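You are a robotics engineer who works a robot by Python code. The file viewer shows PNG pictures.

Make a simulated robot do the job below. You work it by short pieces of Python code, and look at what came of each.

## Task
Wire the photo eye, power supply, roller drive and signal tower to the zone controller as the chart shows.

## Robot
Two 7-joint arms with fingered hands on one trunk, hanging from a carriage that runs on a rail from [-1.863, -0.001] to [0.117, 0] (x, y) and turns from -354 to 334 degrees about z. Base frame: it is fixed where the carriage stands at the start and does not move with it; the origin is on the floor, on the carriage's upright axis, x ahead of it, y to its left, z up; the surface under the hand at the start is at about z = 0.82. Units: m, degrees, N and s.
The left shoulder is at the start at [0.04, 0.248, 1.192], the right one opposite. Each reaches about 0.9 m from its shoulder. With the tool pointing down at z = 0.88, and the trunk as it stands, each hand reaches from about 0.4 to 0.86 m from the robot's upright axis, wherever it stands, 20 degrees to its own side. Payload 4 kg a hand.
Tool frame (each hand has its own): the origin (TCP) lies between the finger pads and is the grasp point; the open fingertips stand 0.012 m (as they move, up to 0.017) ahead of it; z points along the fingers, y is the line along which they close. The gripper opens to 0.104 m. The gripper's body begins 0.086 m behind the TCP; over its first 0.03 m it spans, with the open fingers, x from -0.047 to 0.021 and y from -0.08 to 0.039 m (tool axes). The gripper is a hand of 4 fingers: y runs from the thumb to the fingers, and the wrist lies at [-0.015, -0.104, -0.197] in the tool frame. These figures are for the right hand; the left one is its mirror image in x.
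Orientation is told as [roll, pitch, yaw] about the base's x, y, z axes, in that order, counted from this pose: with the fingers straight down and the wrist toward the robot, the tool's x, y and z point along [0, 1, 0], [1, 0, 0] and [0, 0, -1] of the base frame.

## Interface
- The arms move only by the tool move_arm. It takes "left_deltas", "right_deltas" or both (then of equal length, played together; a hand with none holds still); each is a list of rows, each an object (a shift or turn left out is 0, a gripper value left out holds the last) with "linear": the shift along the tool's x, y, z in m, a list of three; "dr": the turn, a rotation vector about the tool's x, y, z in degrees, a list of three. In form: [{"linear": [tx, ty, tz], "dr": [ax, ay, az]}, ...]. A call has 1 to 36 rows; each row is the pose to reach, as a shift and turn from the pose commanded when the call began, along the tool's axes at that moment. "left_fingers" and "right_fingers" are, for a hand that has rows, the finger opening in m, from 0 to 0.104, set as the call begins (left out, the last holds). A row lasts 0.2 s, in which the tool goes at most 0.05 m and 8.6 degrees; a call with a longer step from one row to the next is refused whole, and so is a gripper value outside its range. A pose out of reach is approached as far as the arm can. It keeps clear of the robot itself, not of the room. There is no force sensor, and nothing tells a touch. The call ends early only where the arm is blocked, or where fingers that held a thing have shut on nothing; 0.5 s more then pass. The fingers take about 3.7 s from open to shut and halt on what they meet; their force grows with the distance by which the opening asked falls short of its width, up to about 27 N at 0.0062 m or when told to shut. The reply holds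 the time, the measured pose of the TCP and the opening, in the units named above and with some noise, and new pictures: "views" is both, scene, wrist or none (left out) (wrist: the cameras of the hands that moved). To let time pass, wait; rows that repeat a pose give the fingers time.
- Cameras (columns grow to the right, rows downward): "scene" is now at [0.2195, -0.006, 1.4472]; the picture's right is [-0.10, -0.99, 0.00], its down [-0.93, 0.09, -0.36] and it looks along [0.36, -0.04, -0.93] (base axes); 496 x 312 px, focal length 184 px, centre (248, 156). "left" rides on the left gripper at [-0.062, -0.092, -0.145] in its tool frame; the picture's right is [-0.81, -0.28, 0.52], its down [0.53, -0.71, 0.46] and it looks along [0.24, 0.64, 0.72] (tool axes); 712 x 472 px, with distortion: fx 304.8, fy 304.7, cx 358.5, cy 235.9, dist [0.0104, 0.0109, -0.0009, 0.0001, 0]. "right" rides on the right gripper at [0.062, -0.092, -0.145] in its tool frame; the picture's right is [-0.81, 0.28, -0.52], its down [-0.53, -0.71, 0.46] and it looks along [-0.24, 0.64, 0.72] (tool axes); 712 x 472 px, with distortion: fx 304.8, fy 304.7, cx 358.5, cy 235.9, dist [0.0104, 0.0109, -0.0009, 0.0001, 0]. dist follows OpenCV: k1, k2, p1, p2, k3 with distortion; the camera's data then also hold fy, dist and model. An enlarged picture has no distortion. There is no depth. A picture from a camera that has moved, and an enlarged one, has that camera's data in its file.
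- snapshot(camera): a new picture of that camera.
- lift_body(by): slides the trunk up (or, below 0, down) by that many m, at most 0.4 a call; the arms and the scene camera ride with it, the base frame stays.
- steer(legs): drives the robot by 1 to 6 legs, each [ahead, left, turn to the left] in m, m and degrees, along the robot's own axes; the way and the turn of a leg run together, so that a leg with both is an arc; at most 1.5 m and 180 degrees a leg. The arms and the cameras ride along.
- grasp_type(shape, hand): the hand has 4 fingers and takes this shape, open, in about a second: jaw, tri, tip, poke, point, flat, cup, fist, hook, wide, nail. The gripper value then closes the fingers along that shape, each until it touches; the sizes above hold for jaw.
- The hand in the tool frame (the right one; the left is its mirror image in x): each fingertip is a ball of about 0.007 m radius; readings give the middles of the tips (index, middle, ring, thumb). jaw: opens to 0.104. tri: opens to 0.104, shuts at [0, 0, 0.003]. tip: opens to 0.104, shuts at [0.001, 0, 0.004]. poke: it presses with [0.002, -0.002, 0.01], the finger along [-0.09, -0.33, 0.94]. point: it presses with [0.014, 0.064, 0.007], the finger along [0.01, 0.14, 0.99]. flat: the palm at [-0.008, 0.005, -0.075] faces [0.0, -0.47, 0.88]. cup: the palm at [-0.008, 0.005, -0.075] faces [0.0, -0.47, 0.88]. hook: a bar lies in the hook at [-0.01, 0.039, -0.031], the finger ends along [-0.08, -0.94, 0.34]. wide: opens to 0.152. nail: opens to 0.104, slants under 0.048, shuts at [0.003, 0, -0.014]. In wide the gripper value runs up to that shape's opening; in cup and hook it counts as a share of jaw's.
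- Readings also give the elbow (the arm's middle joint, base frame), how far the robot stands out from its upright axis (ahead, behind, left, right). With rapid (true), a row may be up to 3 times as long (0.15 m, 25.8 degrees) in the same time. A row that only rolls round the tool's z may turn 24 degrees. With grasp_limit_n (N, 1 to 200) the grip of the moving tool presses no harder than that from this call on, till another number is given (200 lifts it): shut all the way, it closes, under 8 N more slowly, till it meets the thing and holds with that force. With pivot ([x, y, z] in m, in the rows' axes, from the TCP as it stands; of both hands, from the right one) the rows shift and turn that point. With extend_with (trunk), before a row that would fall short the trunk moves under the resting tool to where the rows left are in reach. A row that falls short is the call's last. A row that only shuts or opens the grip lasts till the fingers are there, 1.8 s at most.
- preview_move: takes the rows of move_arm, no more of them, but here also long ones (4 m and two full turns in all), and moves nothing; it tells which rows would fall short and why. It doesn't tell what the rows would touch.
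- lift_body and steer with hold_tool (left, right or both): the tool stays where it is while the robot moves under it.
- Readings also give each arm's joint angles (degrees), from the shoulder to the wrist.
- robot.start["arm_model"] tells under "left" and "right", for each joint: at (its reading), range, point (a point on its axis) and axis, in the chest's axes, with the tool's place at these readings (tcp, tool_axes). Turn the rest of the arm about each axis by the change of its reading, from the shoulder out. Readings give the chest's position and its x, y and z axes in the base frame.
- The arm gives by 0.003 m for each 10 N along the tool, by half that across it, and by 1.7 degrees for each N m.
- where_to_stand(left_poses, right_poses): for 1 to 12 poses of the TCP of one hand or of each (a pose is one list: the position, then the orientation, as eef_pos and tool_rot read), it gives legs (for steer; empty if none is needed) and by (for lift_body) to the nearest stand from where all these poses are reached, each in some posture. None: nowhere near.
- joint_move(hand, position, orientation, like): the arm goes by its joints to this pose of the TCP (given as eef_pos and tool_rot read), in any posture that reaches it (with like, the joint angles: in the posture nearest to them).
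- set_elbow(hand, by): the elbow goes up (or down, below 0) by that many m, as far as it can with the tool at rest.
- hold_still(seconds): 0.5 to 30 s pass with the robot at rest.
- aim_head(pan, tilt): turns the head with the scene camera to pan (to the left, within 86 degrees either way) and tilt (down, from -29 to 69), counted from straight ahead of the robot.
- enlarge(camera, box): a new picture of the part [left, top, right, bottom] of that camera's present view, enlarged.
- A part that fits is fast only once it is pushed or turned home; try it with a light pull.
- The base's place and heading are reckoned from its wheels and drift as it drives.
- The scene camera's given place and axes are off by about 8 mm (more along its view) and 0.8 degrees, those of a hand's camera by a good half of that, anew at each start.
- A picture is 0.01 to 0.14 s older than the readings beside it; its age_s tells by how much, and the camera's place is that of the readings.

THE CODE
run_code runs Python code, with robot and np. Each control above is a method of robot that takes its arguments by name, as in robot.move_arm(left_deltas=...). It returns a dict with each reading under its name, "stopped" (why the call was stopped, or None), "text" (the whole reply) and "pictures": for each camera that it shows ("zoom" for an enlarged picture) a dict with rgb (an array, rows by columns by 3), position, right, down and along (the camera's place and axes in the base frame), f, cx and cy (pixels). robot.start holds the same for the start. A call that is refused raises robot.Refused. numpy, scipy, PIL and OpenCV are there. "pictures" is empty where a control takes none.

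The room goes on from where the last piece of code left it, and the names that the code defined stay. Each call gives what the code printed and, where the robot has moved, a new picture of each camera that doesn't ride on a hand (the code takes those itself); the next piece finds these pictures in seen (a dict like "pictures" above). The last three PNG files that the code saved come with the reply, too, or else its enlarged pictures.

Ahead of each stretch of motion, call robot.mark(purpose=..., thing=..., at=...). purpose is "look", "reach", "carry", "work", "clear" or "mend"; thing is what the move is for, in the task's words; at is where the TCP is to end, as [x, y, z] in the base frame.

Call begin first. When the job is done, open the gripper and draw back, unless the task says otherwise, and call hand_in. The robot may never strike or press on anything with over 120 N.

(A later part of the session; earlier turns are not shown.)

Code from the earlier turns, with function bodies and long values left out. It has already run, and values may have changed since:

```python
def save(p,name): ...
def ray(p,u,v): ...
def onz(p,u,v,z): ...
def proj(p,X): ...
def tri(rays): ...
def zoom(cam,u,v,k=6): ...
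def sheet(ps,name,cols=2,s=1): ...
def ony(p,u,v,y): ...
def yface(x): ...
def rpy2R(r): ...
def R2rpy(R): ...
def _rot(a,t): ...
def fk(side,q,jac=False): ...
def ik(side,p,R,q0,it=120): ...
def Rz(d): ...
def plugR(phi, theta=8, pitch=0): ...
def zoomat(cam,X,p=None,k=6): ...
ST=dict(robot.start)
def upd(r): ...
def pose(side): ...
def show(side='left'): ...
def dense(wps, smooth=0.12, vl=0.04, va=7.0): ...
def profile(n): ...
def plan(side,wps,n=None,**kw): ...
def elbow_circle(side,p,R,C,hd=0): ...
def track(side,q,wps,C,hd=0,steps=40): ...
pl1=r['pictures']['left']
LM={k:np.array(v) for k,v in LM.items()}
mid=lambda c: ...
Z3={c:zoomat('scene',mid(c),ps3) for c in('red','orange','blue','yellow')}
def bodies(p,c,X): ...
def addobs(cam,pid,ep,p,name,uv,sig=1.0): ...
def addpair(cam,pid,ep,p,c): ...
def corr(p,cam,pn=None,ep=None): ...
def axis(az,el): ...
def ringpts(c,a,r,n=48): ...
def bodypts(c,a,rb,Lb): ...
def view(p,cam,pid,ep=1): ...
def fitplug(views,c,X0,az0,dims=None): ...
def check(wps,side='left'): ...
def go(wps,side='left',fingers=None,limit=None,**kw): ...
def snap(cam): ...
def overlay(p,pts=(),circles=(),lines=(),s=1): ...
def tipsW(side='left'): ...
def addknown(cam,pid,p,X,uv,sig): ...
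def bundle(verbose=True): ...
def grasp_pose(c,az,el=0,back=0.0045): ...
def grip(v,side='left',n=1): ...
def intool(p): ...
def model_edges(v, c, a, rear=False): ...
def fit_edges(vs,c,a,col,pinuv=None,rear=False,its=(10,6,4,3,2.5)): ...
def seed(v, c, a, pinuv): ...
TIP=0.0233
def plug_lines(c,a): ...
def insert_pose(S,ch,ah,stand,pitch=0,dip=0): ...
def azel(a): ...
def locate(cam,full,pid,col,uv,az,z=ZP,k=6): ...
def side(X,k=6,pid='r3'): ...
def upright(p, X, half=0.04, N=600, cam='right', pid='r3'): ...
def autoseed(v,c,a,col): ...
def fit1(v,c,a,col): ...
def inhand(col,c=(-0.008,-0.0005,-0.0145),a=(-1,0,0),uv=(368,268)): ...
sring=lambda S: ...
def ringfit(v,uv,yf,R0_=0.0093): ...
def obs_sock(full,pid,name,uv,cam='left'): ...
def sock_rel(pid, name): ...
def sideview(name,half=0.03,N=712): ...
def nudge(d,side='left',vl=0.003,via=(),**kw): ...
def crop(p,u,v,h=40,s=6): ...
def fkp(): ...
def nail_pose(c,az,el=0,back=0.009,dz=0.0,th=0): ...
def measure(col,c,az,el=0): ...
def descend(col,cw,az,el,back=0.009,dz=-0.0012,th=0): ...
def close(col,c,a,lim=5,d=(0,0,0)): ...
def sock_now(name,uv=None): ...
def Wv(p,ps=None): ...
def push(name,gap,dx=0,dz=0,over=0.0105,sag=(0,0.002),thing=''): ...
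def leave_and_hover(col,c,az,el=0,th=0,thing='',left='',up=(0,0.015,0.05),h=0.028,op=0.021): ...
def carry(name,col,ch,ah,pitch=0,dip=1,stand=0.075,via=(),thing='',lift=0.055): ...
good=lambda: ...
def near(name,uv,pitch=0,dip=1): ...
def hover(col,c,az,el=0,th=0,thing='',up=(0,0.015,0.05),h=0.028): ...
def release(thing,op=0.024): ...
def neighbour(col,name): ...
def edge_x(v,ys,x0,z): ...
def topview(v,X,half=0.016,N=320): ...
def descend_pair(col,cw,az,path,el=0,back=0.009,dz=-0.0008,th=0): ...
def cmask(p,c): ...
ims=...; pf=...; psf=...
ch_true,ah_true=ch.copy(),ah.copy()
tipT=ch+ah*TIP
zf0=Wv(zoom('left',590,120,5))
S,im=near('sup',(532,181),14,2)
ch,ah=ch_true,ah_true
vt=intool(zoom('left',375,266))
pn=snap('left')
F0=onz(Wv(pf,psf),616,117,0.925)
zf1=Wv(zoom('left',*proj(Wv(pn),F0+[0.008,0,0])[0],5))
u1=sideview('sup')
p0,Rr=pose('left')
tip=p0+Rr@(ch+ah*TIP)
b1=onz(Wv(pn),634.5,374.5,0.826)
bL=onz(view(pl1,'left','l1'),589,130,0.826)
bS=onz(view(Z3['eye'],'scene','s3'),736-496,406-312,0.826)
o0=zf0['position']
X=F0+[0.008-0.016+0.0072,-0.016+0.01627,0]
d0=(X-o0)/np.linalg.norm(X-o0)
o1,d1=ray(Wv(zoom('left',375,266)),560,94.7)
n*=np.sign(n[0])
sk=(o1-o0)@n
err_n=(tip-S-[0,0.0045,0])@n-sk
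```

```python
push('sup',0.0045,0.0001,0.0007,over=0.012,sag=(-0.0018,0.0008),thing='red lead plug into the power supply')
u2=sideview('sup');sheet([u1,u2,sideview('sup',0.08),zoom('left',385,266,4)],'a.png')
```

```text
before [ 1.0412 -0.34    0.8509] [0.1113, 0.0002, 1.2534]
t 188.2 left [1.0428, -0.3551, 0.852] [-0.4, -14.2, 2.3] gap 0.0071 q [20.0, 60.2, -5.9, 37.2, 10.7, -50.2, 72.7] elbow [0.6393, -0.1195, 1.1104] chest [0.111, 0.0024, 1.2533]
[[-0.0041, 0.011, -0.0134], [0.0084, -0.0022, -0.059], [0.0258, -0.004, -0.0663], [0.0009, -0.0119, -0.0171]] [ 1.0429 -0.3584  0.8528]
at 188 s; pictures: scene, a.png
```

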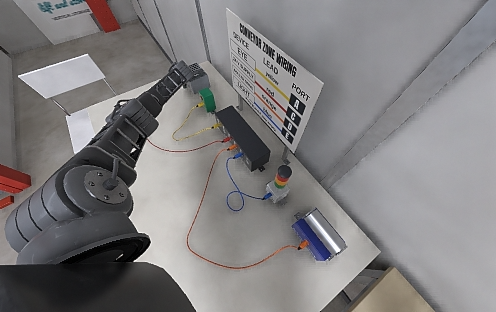

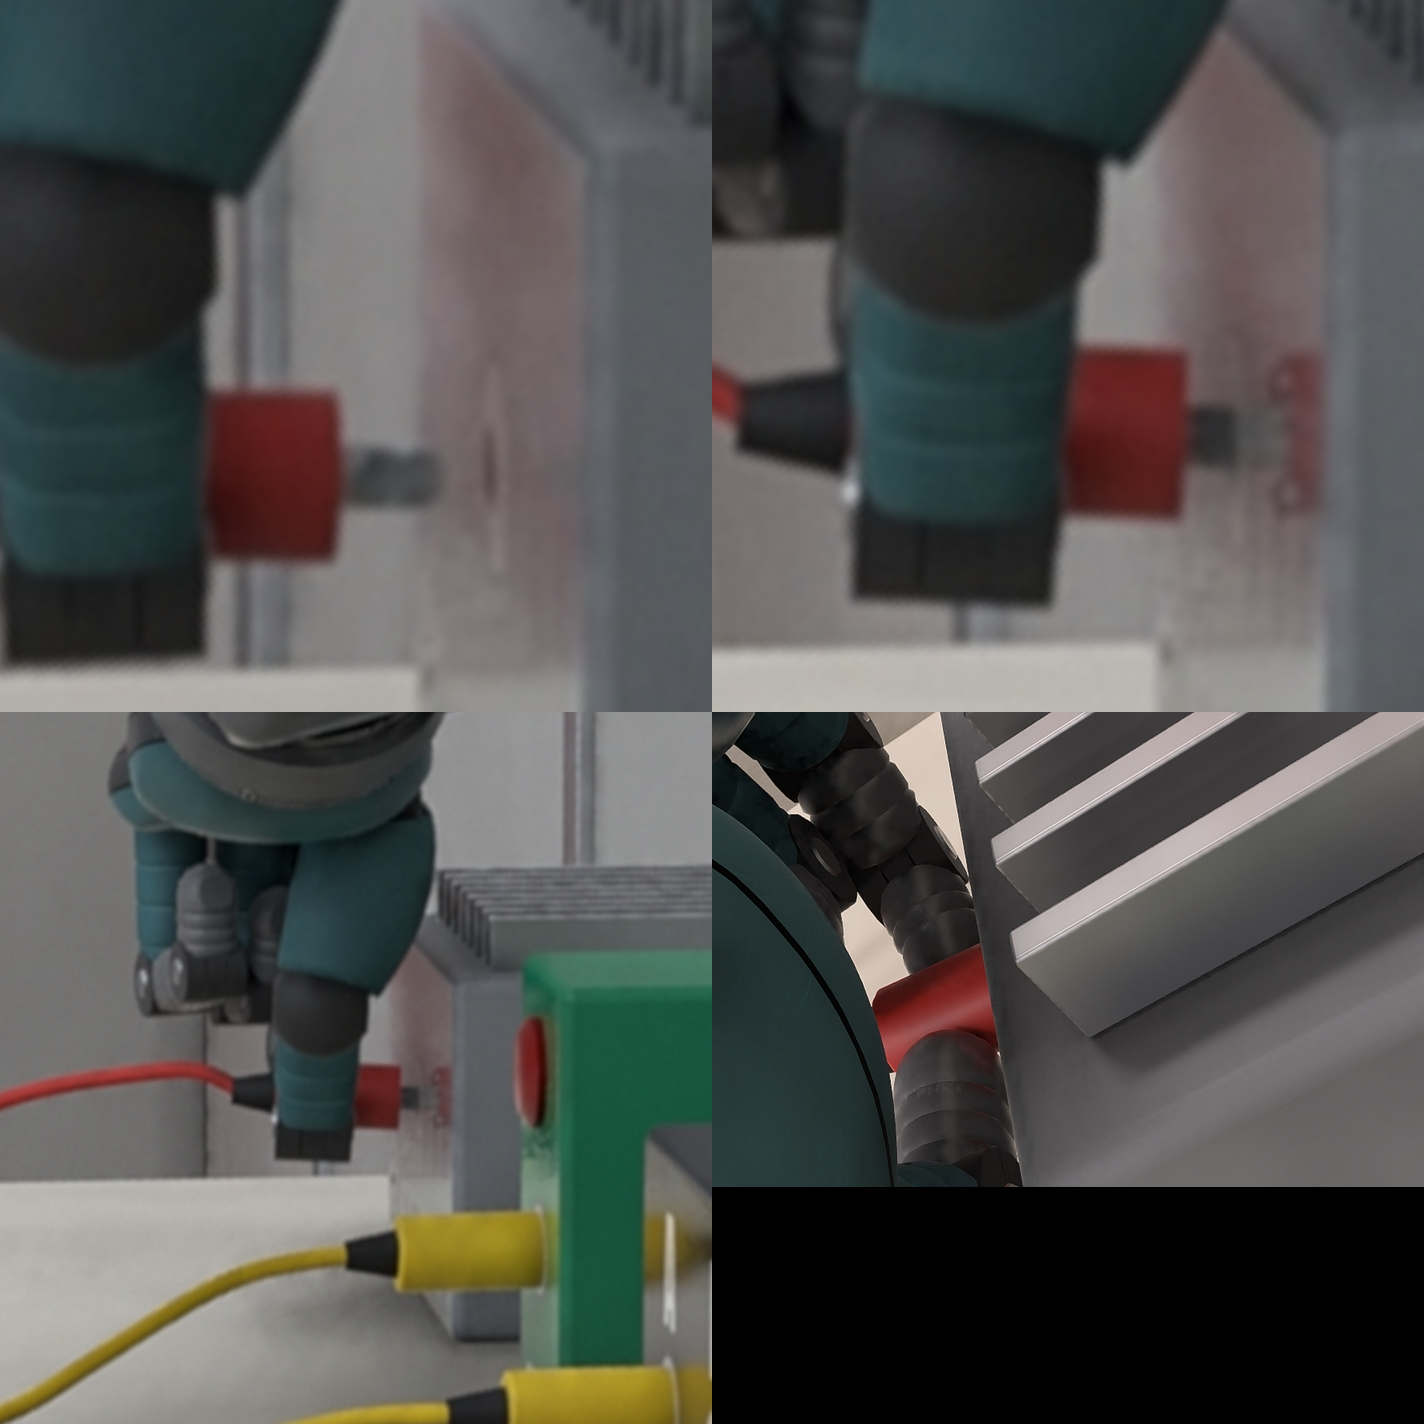

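```python
pn2=snap('left');zb1=Wv(zoom('left',*proj(Wv(pn2),b1)[0],5));p0,Rr=pose('left');tw=tipsW()
print('pinch',(tw[0]+tw[3])/2,'old model rear',p0+Rr@(ch-ah*0.008),'old model tip',p0+Rr@(ch+ah*TIP),'b1',b1)
sheet([np.hstack([topview(Wv(pn,(np.array([1.0417,-0.3414,0.8509]),rpy2R([-0.5,-14.1,1.8]))),b1),topview(zb1,b1)]),overlay(intool(zoom('left',360,276)),lines=plug_lines(ch+[0.003,0,0],ah))],'a.png')
```

```text
pinch [ 1.0387 -0.3568  0.8667] old model rear [ 1.0361 -0.3577  0.8662] old model tip [ 1.036  -0.389   0.8648] b1 [ 0.9615 -0.4286  0.826 ]
at 188 s; pictures: a.png
```

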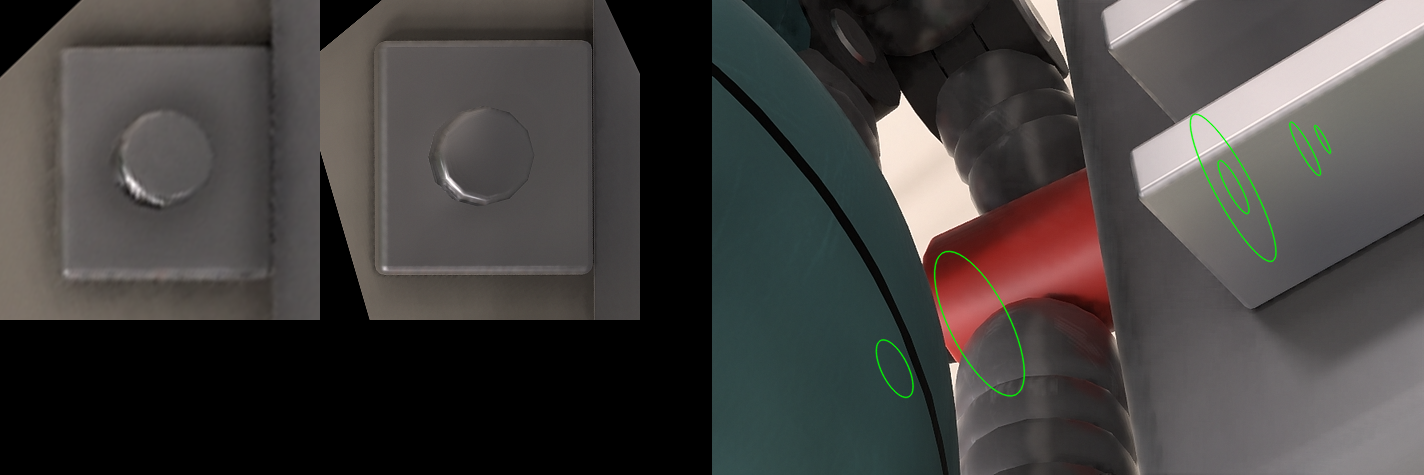

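```python
r=nudge([-0.0035,0,-0.0025],vl=0.002);print(ST['left_fingertips'],fkp())
u3=sideview('sup');sheet([u2,u3,sideview('sup',0.08),overlay(intool(zoom('left',360,276)),lines=plug_lines(ch+[0.003,0,0],ah))],'a.png')
```

```text
t 189.3 left [1.0404, -0.359, 0.8513] [-0.6, -14.2, 2.3] gap 0.0072 q [18.9, 60.1, -5.6, 38.5, 10.7, -50.8, 73.5] elbow [0.6428, -0.116, 1.1098] chest [0.1125, 0.0019, 1.2541]
[[-0.0041, 0.011, -0.0134], [0.0084, -0.0022, -0.059], [0.0258, -0.004, -0.0663], [-0.0003, -0.0112, -0.0176]] [ 1.0386 -0.3601  0.8512]
at 189 s; pictures: scene, a.png
```

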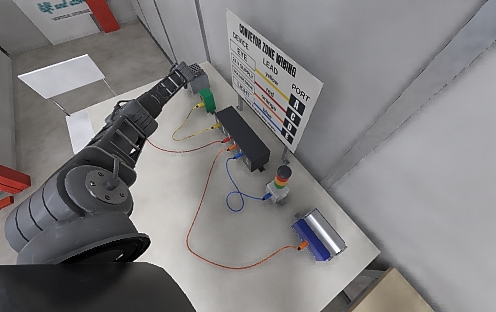

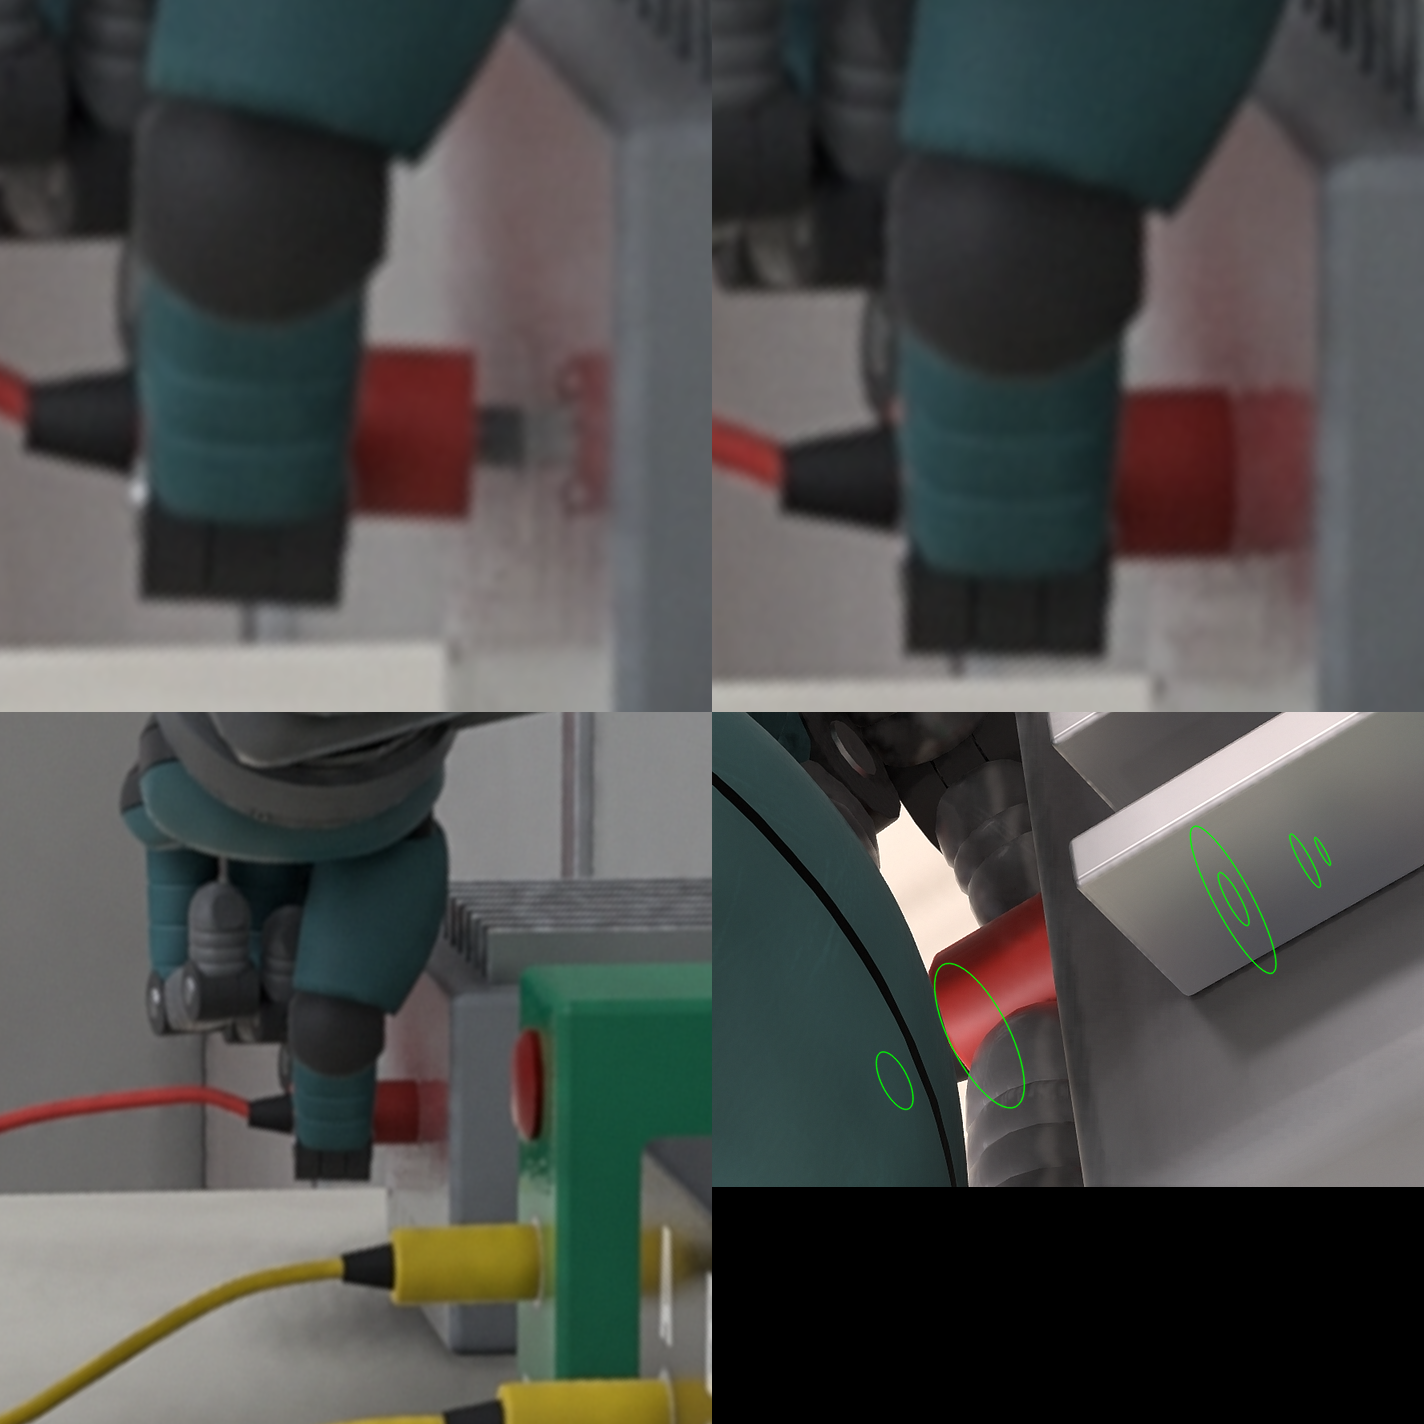

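```python
p0,Rr=pose('left')
rows=[dict(linear=(Rr.T@(np.array(d)*1e-3)).round(5).tolist()) for d in [(-0.4,-1.5,0),(-0.7,-2.5,0),(-0.7,-2.5,0),(0,1,0.1),(1.4,5.5,0.4),(2.6,10,0.7),(3.3,13,0.9)]]
upd(robot.move_arm(left_deltas=rows));show();print(ST['left_fingertips'],fkp())
u4=sideview('sup');sheet([u3,u4],'a.png')
```

```text
t 191.0 left [1.0396, -0.3561, 0.8523] [-0.8, -14.1, 1.4] gap 0.0071 q [15.2, 61.2, -4.0, 40.9, 12.5, -50.5, 73.5] elbow [0.6467, -0.1063, 1.1079] chest [0.1113, -0.0003, 1.253]
[[-0.0041, 0.011, -0.0134], [0.0084, -0.0022, -0.059], [0.0258, -0.004, -0.0663], [-0.0017, -0.0127, -0.0151]] [ 1.0398 -0.354   0.8517]
at 191 s; pictures: scene, a.png
```

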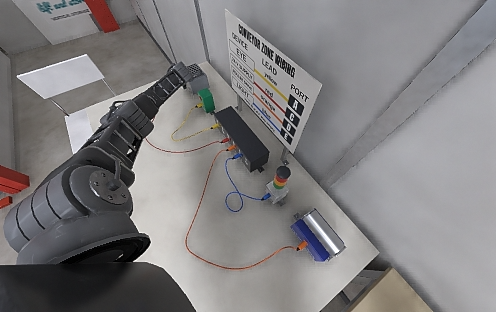

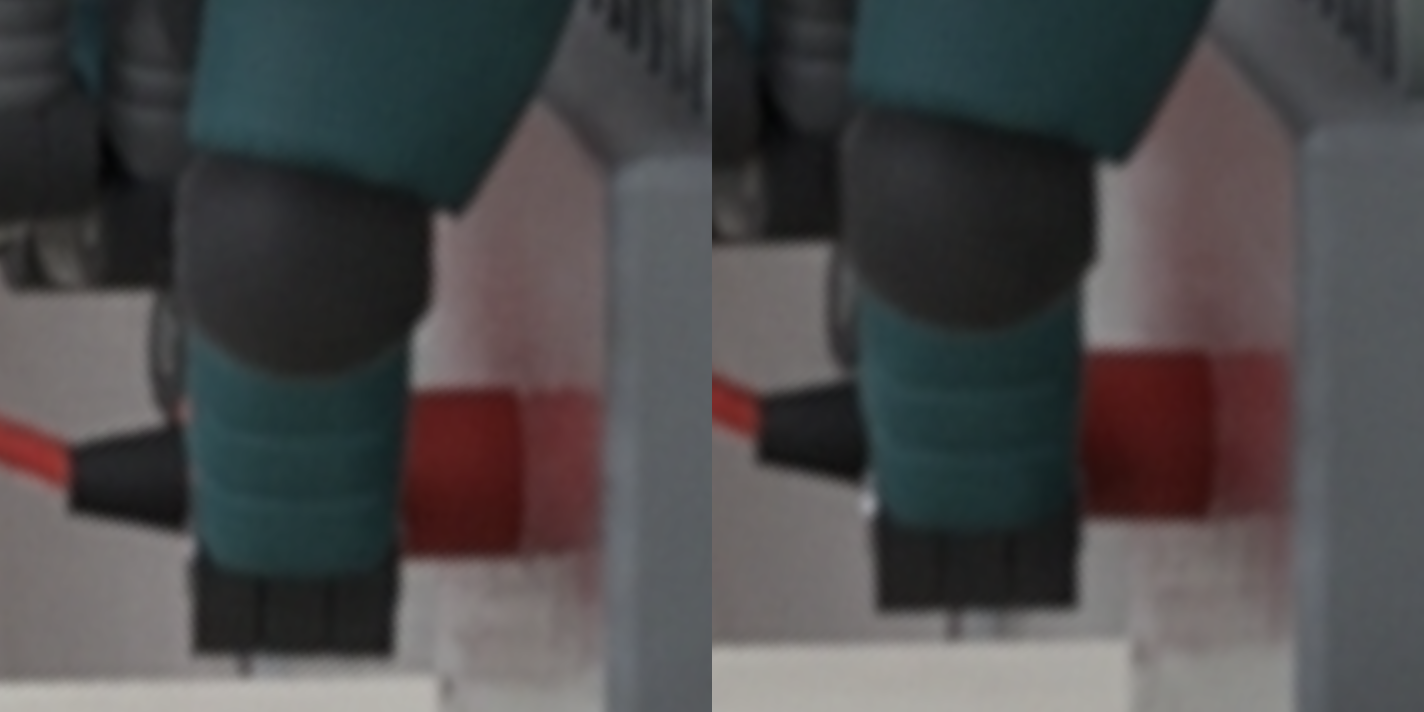

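```python
p0,Rr=pose('left');end=np.array([0.95,-0.2,1.0])
robot.mark(purpose='clear',thing='red lead plug in the power supply',at=end.tolist())
grip(0.026);p0,Rr=pose('left')
w=[(p0+[-0.012,0.02,0.05],Rr),(end,Rr)];check(w)
r=go(w,smooth=0.08,fingers=0.06)
sheet([sideview(n,0.035,400) for n in('sup','eye','A','C','D','E','light','roller')],'a.png',4)
ps=snap('scene');sheet([zoomat('scene',np.array(X),corr(ps,'scene'),k) for X,k in(([0.9,-0.36,0.865],6),([0.58,-0.36,0.865],6),([0.21,-0.36,0.865],3.5),([0.5,-0.3,0.85],1.4))],'b.png',2,1.5)
pe=snap('left');sheet([pe,zoom('left',*proj(corr(pe,'left'),LM['sup']+[0,0.015,0])[0],5)],'c.png')
```

```text
t 192.4 left [1.0392, -0.3542, 0.8513] [-0.8, -14.1, 1.5] gap 0.0272 q [14.8, 61.3, -3.9, 41.2, 12.7, -50.6, 73.6] elbow [0.6432, -0.1054, 1.1075] chest [0.1111, -0.0, 1.253]
[[-0.0025, 0.0205, -0.0137], [0.0093, -0.004, -0.0479], [0.0253, -0.0061, -0.0558], [-0.0018, -0.0213, -0.0141]]
pred q [-49.  47.  64. 102.  20. -77.  65.] margins [ 17.  70.  83.  39. 141.  38.  93.] elbow min [ 0.61 -0.1   1.11] max [0.67 0.11 1.15]
t 194.6 left [0.9492, -0.2001, 1.0003] [-0.8, -14.2, 1.5] gap 0.0596 q [-45.2, 45.6, 63.6, 102.3, 17.7, -77.9, 62.0] elbow [0.6108, 0.1061, 1.0982] chest [0.1111, 0.0017, 1.2523]
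at 195 s; pictures: scene, a.png, b.png, c.png
```

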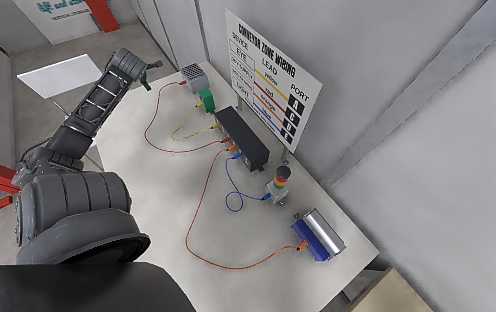

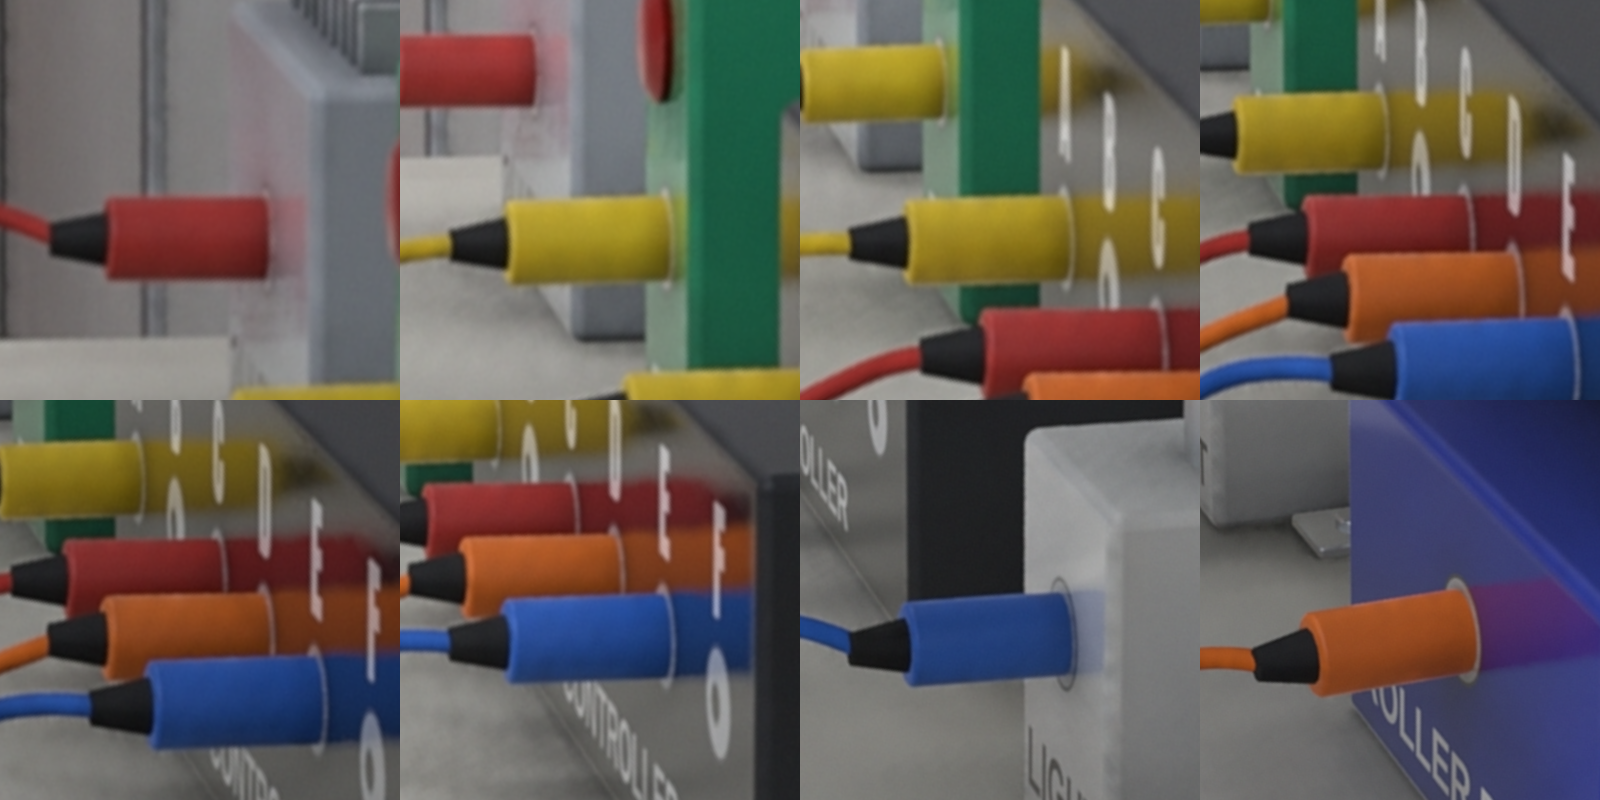

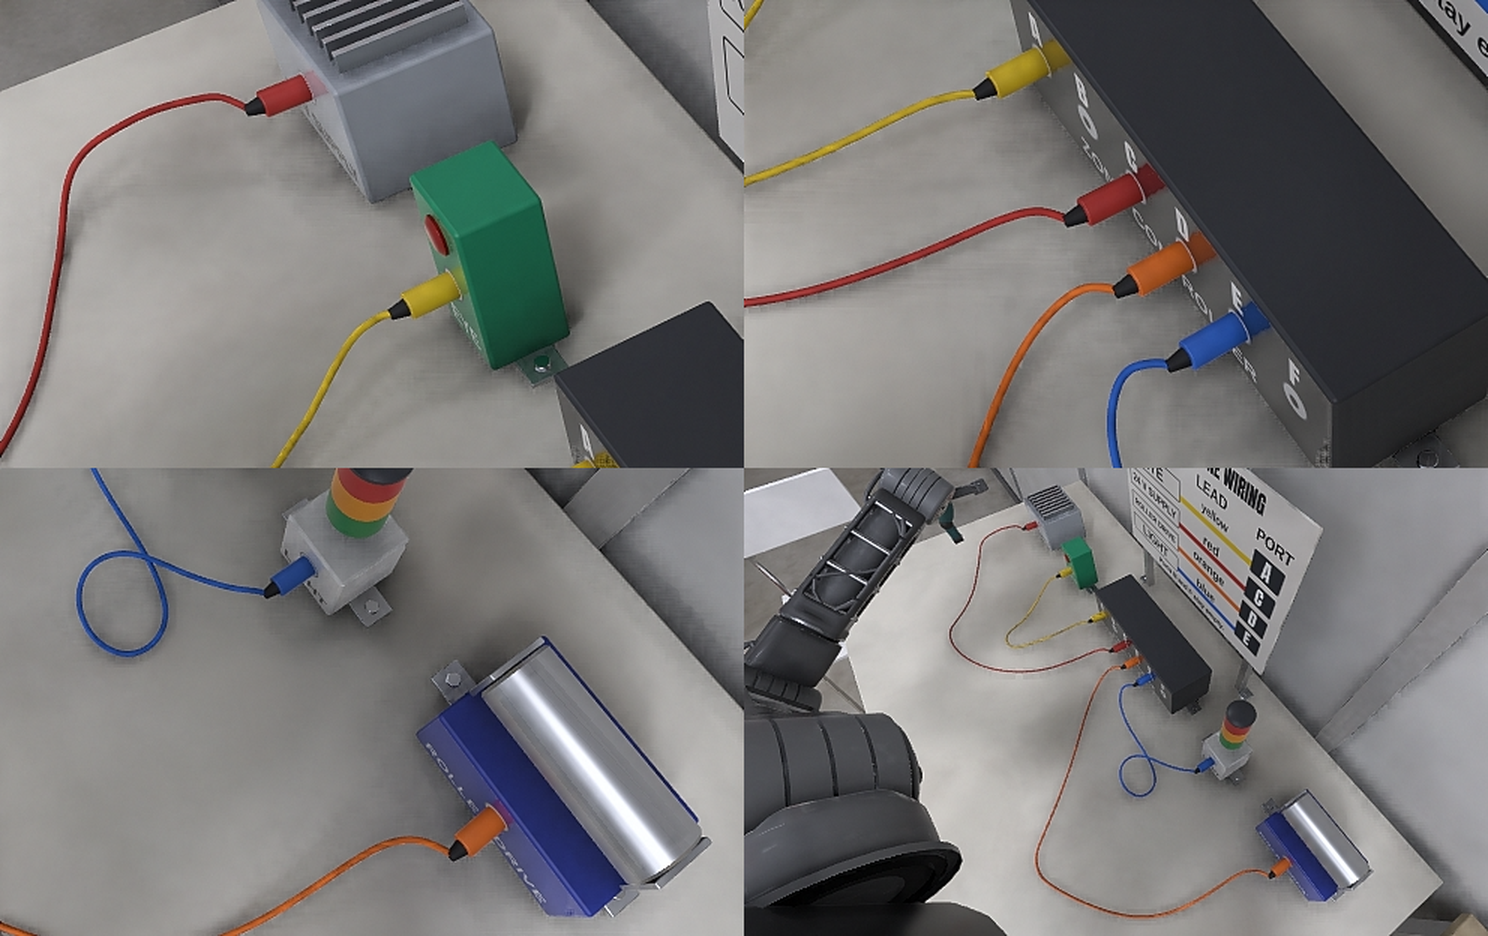

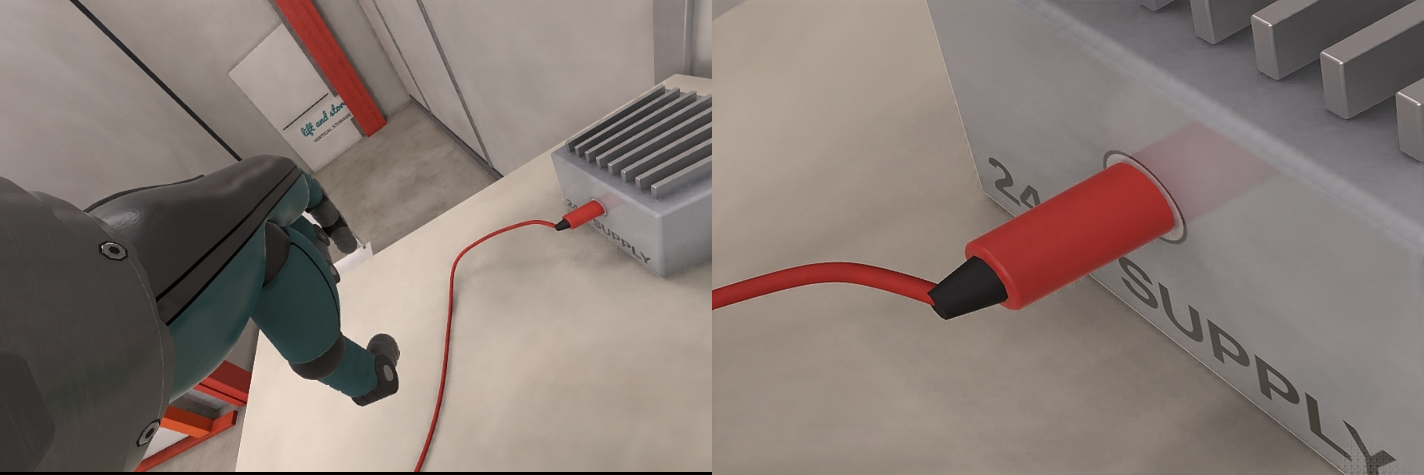

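Request:
hand_in()

```text
Handed in.
```

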